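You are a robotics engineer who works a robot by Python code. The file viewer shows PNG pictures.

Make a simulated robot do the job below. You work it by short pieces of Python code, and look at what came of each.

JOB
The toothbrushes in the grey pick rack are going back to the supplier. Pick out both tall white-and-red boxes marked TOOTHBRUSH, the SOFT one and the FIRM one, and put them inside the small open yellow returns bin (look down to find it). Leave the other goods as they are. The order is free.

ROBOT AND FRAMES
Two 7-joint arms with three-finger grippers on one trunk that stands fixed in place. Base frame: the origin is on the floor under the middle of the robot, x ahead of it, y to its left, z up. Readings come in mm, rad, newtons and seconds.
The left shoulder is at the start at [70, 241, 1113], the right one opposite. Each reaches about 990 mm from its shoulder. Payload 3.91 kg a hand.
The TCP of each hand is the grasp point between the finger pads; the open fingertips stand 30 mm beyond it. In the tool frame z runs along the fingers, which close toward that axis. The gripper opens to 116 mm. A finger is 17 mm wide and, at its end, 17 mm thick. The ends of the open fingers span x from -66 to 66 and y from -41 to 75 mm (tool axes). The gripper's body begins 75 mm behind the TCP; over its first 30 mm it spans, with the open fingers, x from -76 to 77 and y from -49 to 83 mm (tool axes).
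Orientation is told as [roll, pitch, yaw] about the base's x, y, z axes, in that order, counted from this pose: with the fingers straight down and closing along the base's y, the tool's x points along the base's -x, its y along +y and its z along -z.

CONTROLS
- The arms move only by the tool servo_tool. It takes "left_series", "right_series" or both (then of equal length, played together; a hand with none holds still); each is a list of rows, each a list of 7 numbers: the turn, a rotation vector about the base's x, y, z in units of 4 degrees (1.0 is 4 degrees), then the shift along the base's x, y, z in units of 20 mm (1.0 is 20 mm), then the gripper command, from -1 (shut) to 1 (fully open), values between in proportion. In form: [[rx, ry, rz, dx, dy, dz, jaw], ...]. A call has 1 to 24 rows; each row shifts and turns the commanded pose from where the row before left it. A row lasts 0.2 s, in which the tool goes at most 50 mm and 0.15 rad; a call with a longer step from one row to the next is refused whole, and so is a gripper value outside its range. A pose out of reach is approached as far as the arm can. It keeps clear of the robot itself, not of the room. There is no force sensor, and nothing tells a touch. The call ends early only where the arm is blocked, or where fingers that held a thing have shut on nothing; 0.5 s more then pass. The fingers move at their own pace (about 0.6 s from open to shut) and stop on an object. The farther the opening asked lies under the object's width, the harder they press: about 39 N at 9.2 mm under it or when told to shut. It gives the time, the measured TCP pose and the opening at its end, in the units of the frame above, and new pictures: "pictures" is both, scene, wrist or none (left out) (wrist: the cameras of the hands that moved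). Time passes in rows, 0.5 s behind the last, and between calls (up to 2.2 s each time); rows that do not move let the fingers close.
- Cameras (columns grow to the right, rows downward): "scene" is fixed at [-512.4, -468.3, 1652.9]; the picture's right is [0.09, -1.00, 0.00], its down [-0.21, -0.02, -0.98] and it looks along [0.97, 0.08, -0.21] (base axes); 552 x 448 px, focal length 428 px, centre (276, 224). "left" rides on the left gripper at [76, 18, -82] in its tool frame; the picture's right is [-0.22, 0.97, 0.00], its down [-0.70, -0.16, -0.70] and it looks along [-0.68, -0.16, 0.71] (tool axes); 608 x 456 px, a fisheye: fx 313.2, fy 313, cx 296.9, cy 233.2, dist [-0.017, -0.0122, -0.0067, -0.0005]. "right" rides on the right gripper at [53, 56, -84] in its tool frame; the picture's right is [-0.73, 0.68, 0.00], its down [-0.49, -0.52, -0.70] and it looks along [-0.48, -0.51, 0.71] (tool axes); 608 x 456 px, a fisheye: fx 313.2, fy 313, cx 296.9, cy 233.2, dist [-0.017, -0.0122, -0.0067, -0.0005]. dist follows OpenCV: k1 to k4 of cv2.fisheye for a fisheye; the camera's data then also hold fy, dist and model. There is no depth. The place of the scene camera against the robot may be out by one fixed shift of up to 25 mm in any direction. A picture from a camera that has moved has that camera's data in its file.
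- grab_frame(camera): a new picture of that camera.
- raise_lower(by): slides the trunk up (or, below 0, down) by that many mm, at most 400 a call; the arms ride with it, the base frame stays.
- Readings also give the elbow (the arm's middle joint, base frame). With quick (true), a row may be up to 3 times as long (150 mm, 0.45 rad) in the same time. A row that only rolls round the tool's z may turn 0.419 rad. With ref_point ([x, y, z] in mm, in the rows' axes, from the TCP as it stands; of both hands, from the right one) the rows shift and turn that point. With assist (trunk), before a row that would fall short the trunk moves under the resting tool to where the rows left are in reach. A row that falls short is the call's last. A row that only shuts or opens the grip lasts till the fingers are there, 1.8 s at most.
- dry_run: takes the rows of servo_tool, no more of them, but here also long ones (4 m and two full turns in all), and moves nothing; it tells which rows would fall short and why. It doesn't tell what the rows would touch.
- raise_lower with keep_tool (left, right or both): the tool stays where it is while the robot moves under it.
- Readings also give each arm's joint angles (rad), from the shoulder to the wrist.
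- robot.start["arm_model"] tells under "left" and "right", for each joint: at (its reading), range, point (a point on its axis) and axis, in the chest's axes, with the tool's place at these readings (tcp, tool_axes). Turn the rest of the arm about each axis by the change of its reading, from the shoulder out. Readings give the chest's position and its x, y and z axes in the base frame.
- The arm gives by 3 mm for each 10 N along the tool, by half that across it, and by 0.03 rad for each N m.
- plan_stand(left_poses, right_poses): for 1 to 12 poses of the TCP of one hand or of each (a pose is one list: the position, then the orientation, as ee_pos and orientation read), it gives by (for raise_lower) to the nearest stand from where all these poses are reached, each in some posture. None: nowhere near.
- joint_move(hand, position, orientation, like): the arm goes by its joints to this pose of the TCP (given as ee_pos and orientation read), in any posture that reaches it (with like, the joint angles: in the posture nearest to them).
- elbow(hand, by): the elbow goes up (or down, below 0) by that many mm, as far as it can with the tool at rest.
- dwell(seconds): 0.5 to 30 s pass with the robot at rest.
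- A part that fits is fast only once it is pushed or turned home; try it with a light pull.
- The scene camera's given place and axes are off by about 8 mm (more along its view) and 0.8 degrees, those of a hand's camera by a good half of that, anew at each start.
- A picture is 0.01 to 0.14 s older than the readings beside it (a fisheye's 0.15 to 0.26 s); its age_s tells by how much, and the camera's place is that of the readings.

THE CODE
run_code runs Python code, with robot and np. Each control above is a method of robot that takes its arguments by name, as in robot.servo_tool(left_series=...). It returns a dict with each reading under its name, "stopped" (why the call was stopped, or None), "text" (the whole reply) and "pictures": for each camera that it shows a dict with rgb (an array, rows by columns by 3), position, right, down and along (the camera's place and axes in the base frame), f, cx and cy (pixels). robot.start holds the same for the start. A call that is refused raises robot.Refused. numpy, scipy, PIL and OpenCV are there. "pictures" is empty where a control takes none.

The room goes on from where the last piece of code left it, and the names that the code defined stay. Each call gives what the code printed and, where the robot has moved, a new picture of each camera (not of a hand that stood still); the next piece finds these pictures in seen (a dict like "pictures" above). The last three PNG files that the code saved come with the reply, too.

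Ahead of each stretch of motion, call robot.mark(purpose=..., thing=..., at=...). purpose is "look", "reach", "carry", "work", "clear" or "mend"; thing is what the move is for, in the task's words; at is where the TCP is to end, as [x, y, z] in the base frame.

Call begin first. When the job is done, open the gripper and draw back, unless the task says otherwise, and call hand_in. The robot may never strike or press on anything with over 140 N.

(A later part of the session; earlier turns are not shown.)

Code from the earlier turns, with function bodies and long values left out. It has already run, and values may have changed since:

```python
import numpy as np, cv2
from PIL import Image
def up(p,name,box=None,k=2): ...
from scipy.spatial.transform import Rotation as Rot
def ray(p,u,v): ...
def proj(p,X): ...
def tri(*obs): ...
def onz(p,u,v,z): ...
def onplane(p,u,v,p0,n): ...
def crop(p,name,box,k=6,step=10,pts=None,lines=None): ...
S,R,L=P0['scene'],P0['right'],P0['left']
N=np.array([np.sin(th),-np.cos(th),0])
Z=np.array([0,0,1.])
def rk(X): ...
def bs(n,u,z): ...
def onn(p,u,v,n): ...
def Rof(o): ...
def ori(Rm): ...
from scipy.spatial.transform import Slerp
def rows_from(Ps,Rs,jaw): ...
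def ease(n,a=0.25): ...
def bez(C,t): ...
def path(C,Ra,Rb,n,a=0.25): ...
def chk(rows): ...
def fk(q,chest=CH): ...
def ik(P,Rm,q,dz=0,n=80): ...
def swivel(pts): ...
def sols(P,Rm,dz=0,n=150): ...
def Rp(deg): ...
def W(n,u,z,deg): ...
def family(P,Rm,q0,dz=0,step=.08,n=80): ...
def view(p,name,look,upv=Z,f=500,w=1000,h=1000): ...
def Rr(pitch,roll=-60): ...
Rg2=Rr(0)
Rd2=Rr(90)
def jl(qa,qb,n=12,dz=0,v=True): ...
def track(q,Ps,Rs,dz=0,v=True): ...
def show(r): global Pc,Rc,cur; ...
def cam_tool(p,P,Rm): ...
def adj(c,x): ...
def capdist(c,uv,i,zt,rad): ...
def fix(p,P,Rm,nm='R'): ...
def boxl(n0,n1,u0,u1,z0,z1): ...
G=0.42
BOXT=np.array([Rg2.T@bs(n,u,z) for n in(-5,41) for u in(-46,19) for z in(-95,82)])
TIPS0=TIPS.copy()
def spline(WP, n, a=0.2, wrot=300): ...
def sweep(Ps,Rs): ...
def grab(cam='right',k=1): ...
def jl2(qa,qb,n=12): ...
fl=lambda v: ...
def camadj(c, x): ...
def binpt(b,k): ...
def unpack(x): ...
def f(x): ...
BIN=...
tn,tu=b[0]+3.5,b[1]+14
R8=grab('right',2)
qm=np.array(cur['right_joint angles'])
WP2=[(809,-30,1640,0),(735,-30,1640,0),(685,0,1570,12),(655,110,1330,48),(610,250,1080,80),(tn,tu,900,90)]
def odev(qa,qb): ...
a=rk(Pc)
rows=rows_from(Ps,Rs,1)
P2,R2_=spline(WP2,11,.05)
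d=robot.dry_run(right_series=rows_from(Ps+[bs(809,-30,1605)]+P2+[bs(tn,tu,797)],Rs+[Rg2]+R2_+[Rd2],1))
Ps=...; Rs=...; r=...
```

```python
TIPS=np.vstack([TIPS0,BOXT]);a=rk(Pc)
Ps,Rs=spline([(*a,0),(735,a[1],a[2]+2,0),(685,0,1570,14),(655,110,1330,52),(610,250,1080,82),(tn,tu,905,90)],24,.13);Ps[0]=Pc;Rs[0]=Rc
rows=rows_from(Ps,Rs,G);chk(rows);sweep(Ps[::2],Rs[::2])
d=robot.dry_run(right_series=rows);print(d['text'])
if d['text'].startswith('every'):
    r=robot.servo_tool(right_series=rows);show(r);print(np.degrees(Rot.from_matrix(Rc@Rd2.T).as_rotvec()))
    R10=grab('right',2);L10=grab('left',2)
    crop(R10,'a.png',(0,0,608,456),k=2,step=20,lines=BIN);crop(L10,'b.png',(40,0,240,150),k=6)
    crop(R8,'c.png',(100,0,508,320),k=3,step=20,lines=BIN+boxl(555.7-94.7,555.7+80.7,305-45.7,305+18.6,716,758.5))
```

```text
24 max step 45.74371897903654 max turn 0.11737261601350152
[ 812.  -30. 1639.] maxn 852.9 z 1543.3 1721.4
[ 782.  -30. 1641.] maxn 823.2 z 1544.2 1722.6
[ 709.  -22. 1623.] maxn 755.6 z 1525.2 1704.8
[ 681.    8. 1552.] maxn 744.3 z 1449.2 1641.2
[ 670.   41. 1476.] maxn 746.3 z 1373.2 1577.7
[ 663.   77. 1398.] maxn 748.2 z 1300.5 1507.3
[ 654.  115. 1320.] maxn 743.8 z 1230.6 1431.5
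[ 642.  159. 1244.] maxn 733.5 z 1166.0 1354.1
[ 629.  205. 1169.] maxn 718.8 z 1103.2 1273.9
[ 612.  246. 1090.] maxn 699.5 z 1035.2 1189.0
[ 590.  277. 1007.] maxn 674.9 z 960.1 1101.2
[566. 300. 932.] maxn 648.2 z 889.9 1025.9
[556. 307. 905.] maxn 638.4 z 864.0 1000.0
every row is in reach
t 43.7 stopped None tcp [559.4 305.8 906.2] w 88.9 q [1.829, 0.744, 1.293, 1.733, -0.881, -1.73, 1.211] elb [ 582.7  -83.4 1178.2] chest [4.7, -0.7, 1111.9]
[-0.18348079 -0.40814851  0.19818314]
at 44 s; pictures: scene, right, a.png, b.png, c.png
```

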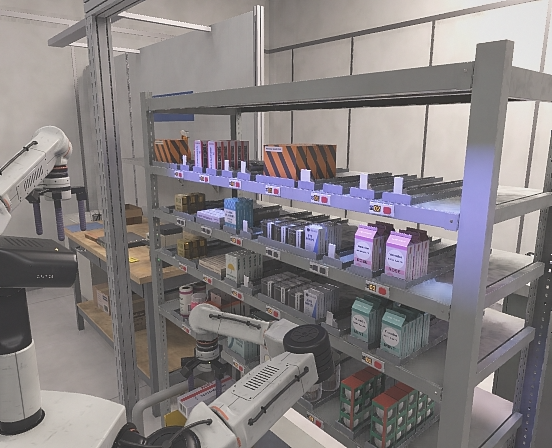

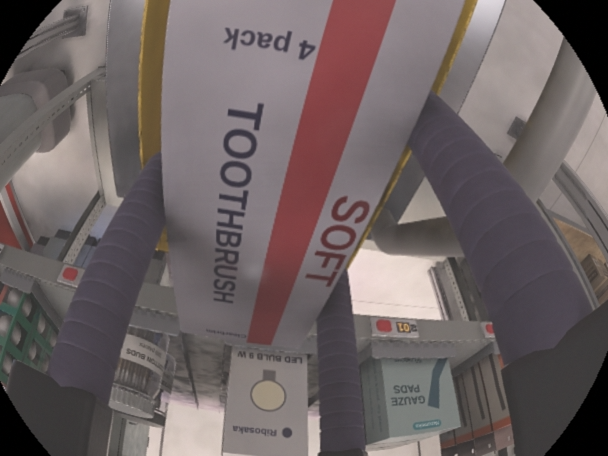

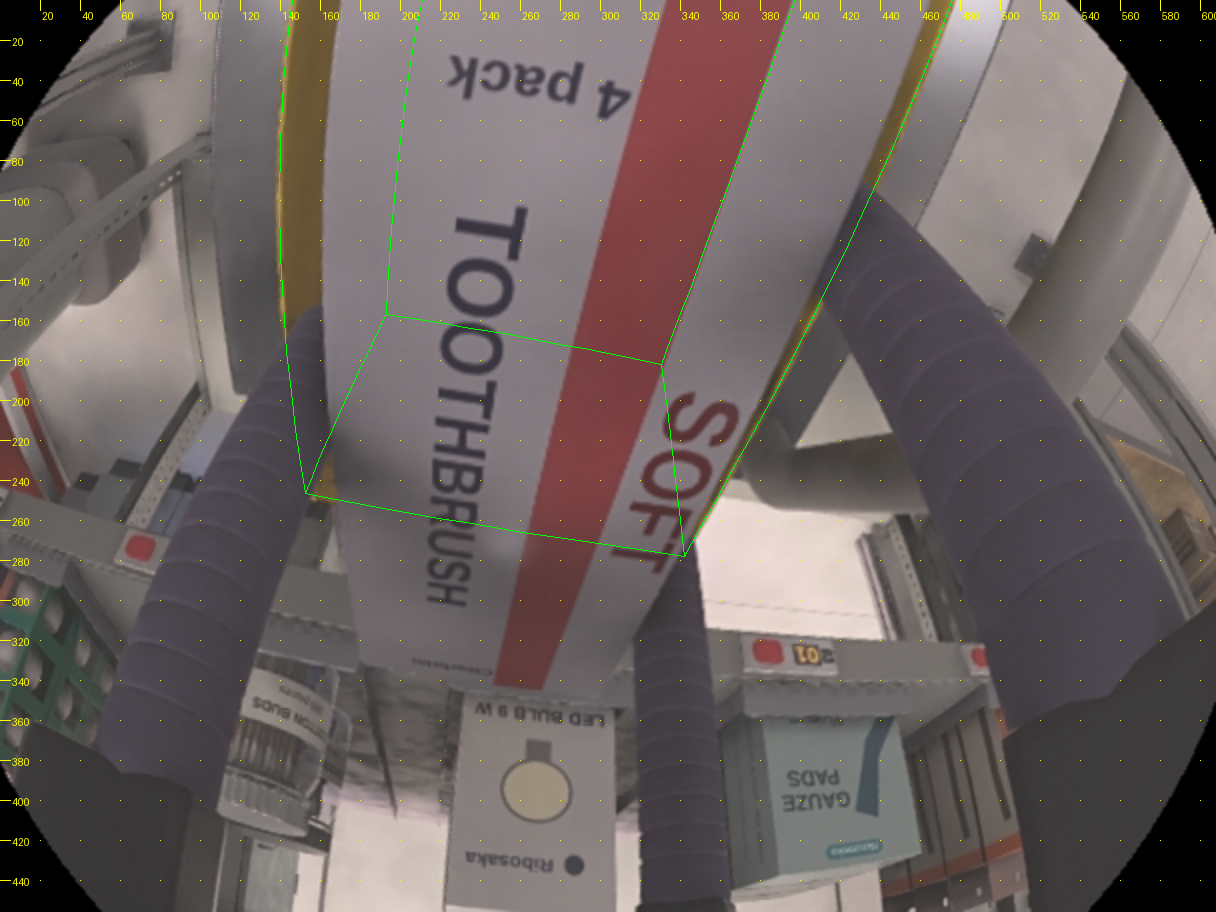

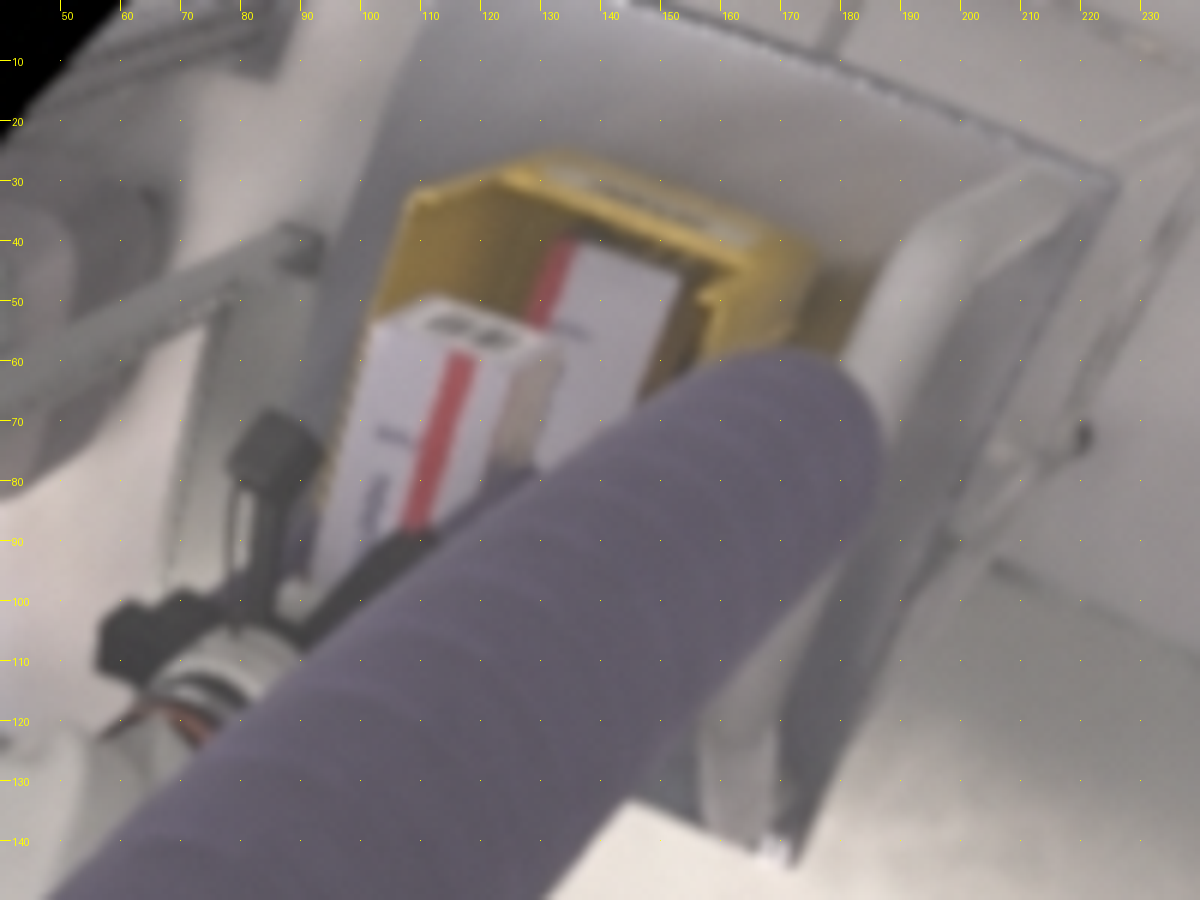

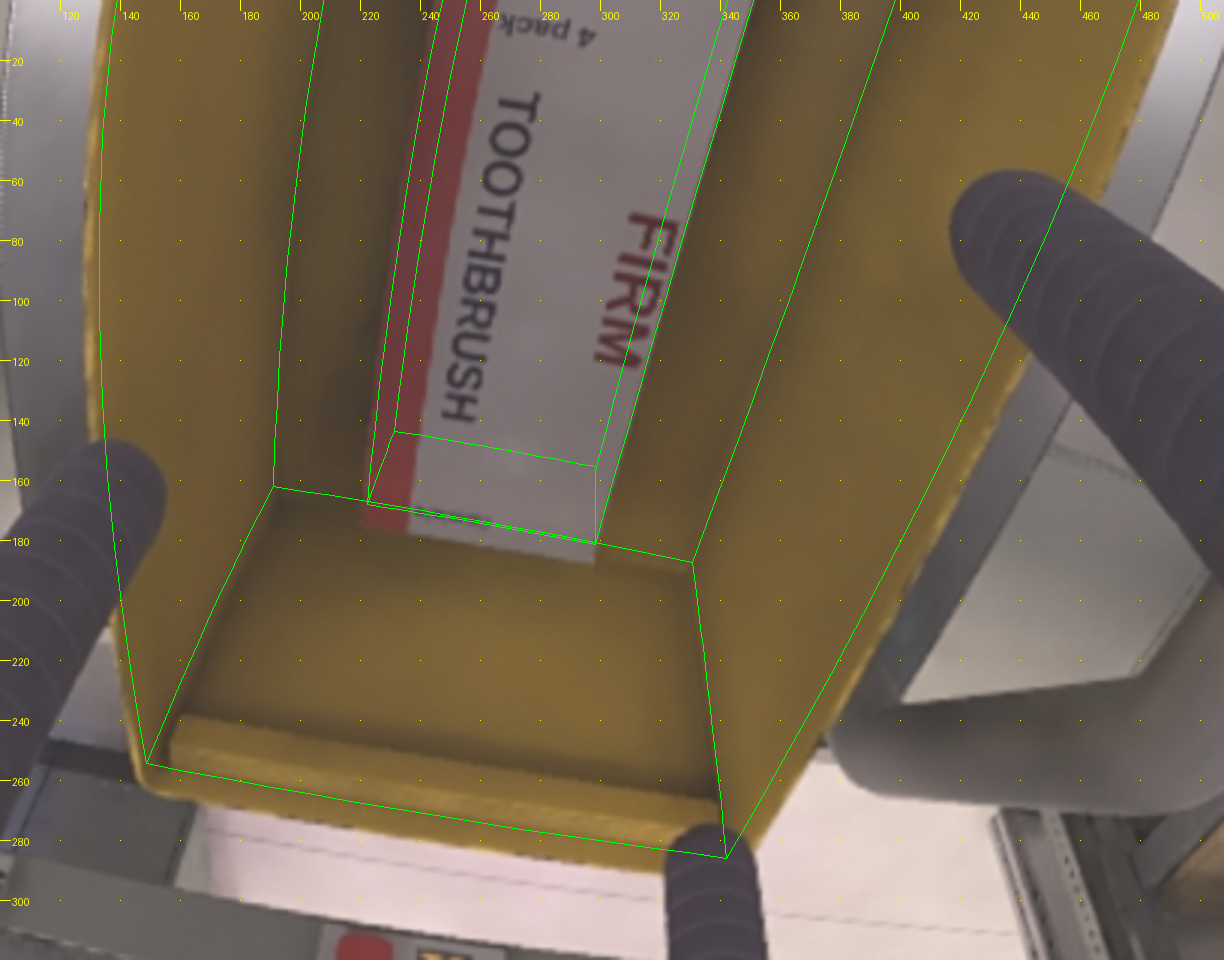

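```python
Ps,Rs=path([Pc,bs(556,305.5,880),bs(556,305.5,840),bs(556,305.5,803)],Rc,Rd2,6,.3)
Ps+=[bs(556,305.5,799),bs(556,305.5,796)];Rs+=[Rd2]*2
rows=rows_from(Ps,Rs,G);chk(rows)
r=robot.servo_tool(right_series=rows);show(r);print(np.degrees(Rot.from_matrix(Rc@Rd2.T).as_rotvec()))
R11=grab('right',1);crop(grab('left',2),'b.png',(40,0,240,150),k=6)
```

```text
8 max step 26.12490176256471 max turn 0.0020230819729828925
t 45.6 stopped None tcp [555.2 305.6 794.8] w 88.9 q [1.648, 0.723, 1.258, 1.712, -1.1, -1.55, 1.166] elb [ 588.   -70.9 1120.6] chest [4.9, -0.7, 1112.0]
[-0.07997873 -0.14094627 -0.14484559]
at 46 s; pictures: scene, right, b.png
```

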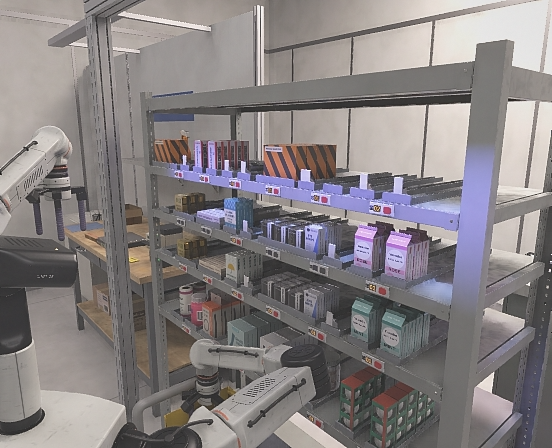

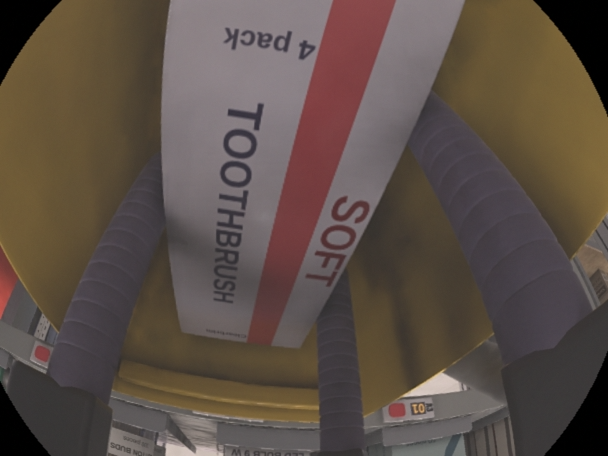

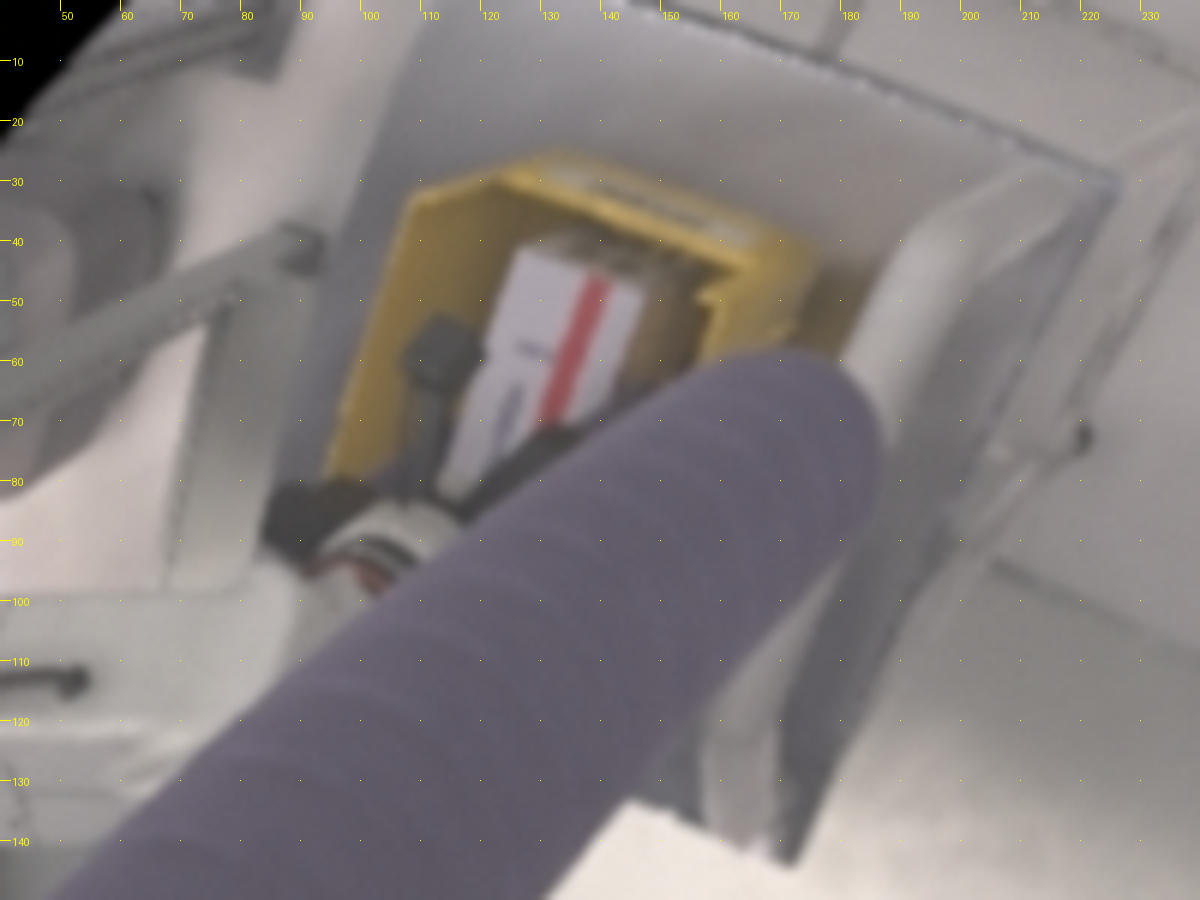

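```python
robot.mark(purpose='clear',thing='SOFT toothbrush box',at=fl(bs(510,305,1000)))
Ps,Rs=path([Pc,Pc+100*Z,Pc+150*Z,bs(510,305,1000)],Rc,Rd2,8,.3)
rows=[[0,0,0,0,0,0,0.82]]+rows_from(Ps,Rs,[.82]*4+[1]*4);chk(rows)
r=robot.servo_tool(right_series=rows);show(r)
R12=grab('right',1);S12=grab('scene',1);L12=grab('left',1)
crop(R12,'a.png',(0,0,608,456),k=2,step=20);crop(L12,'b.png',(0,0,608,456),k=2.2,step=50)
Image.fromarray(np.hstack([np.array(S['rgb'])[80:,130:500],S12['rgb'][80:,130:500]]).astype(np.uint8)).resize((1480,736),Image.BICUBIC).save('c.png')
```

```text
9 max step 42.201001663542655 max turn 0.000669448255884388
t 48.0 stopped None tcp [ 507.8  306.4 1001.4] w 115.5 q [2.005, 0.707, 1.314, 1.791, -0.656, -1.859, 1.358] elb [ 564.5  -85.8 1231.2] chest [4.6, -0.4, 1111.9]
at 48 s; pictures: scene, right, a.png, b.png, c.png
```

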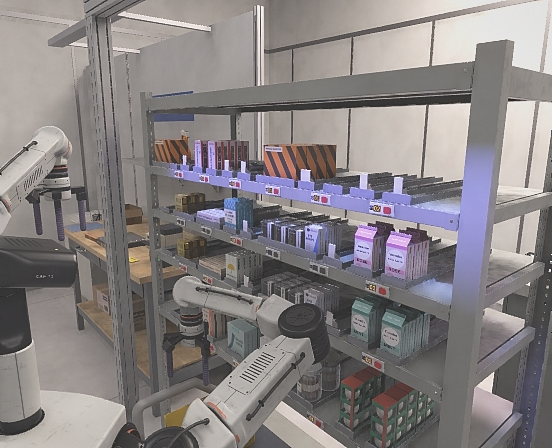

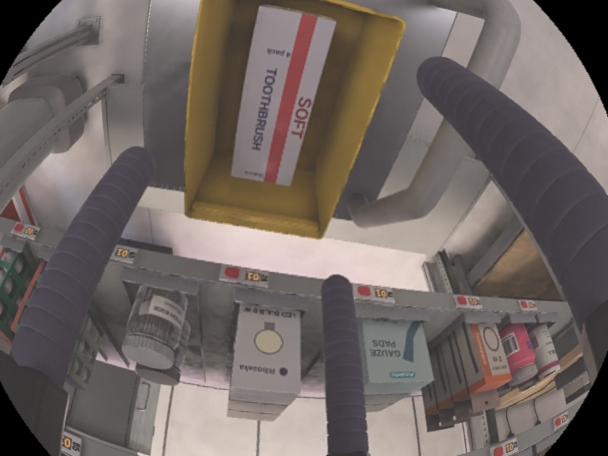

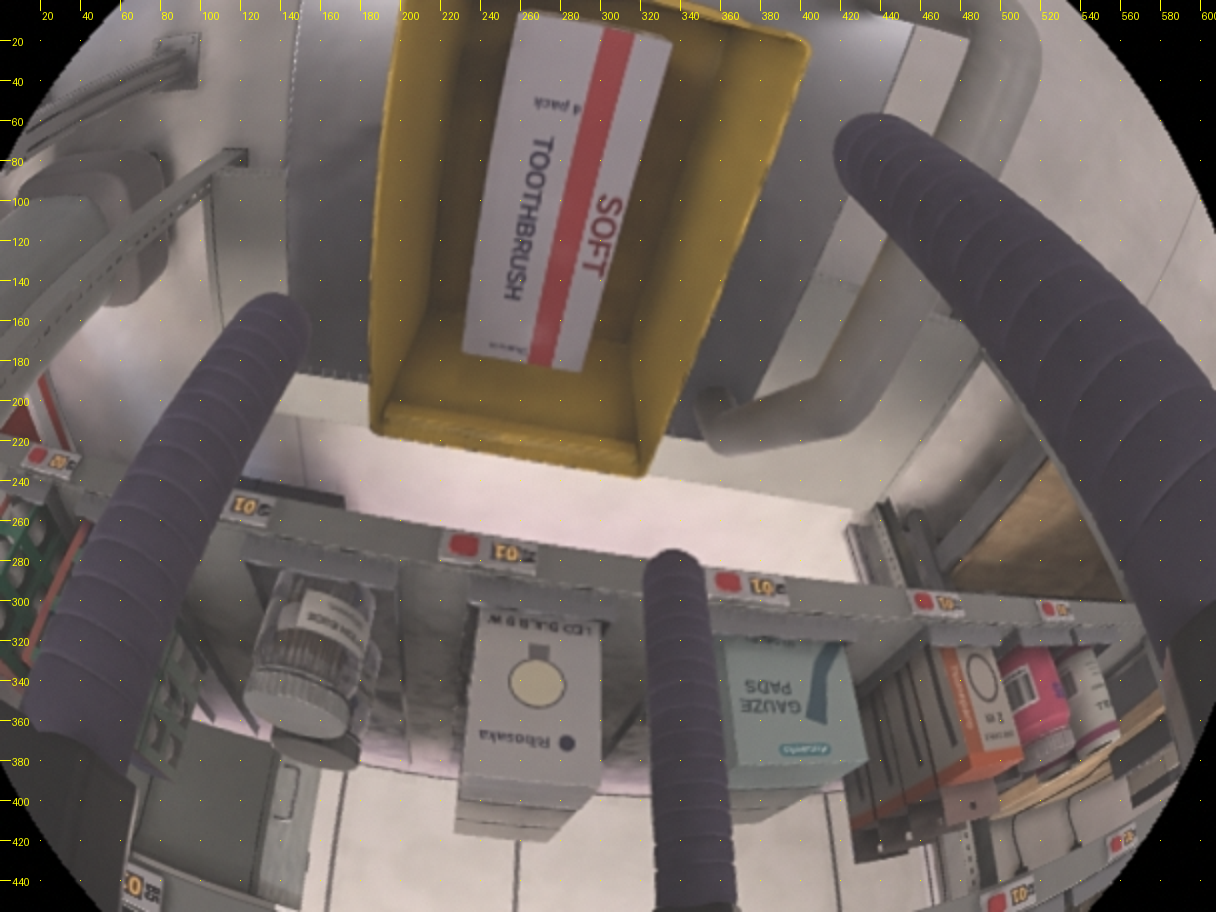

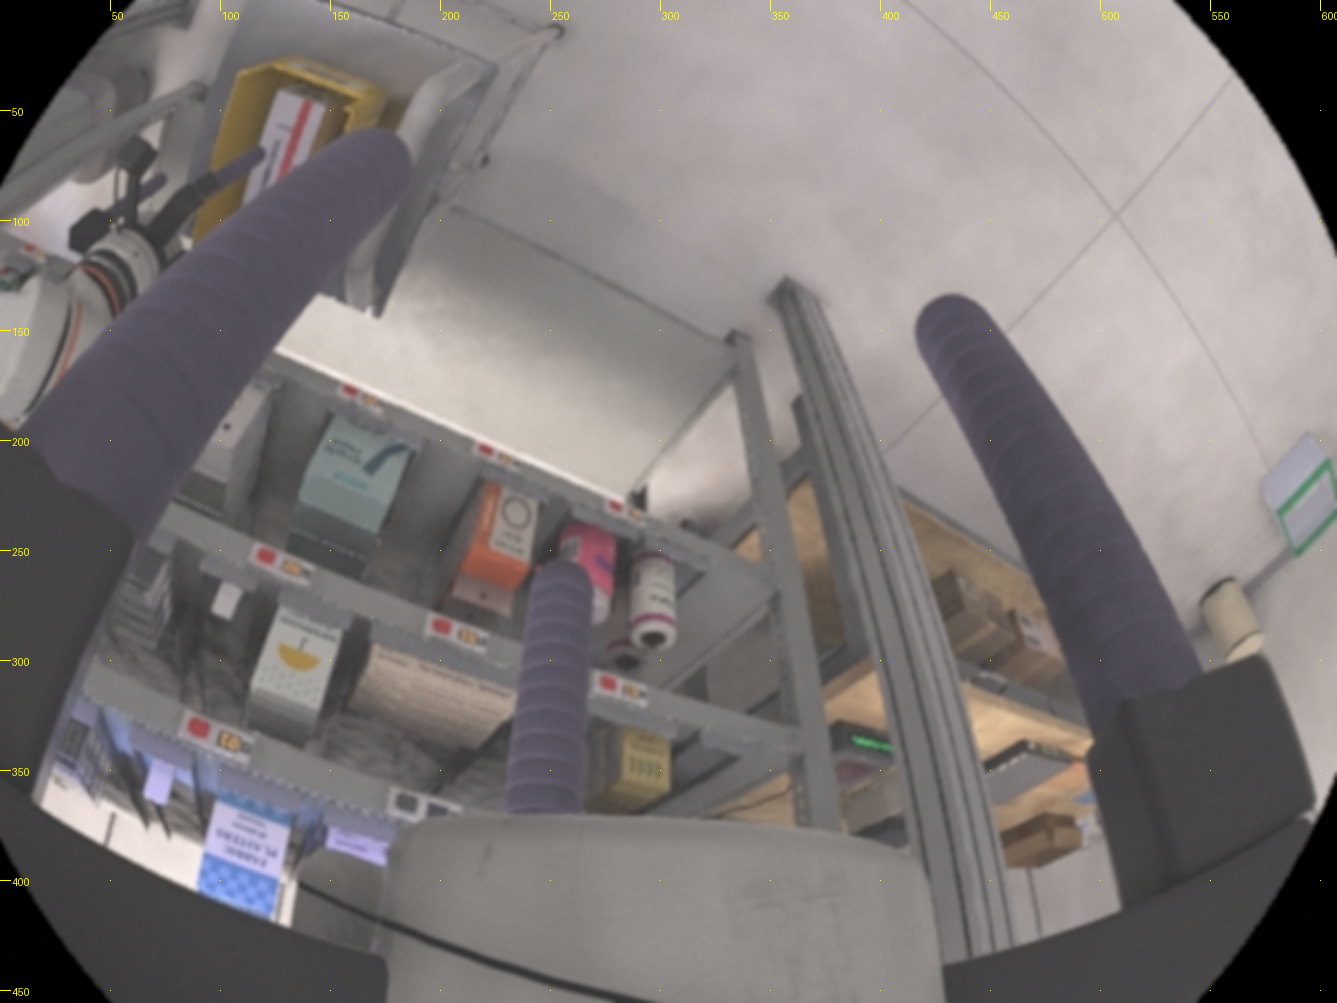

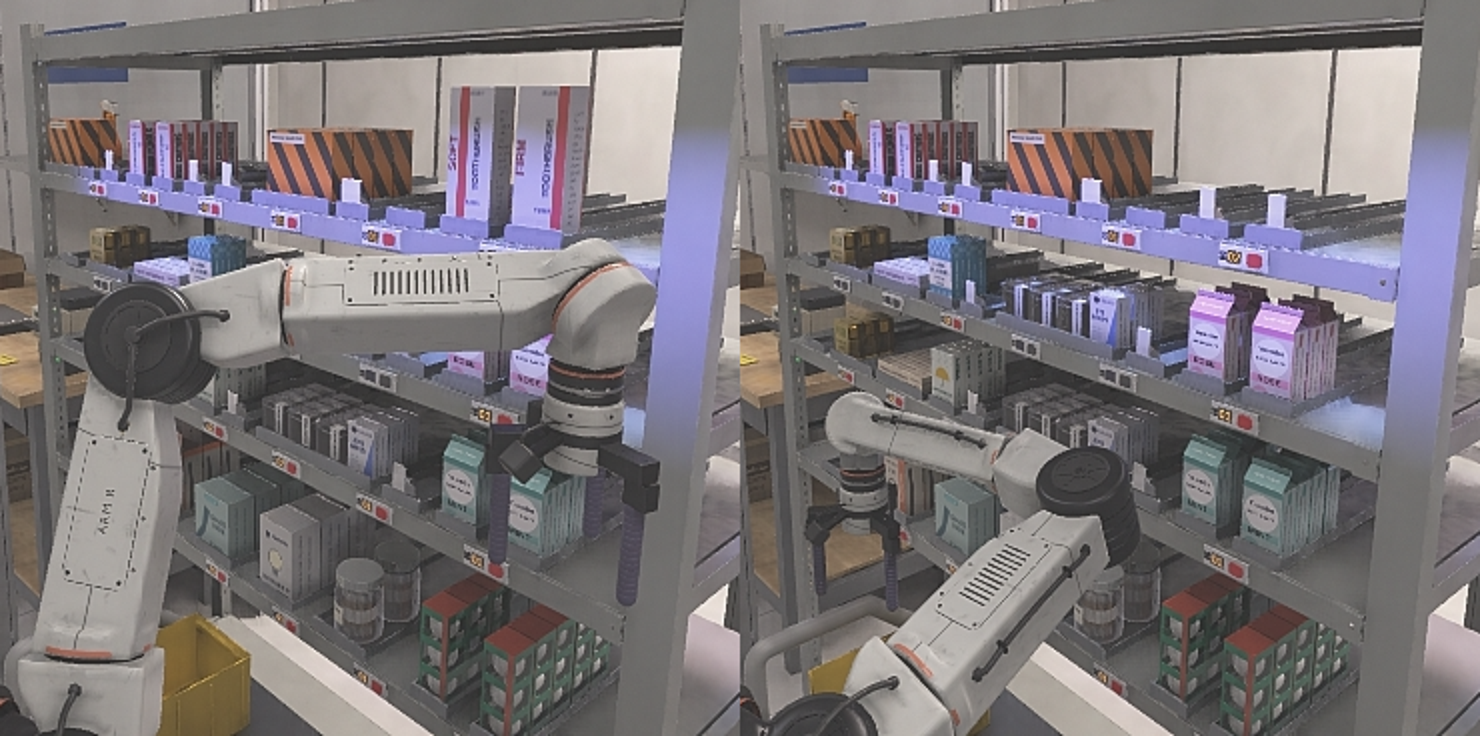

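Request:
hand_in()

```text
Handed in.
```

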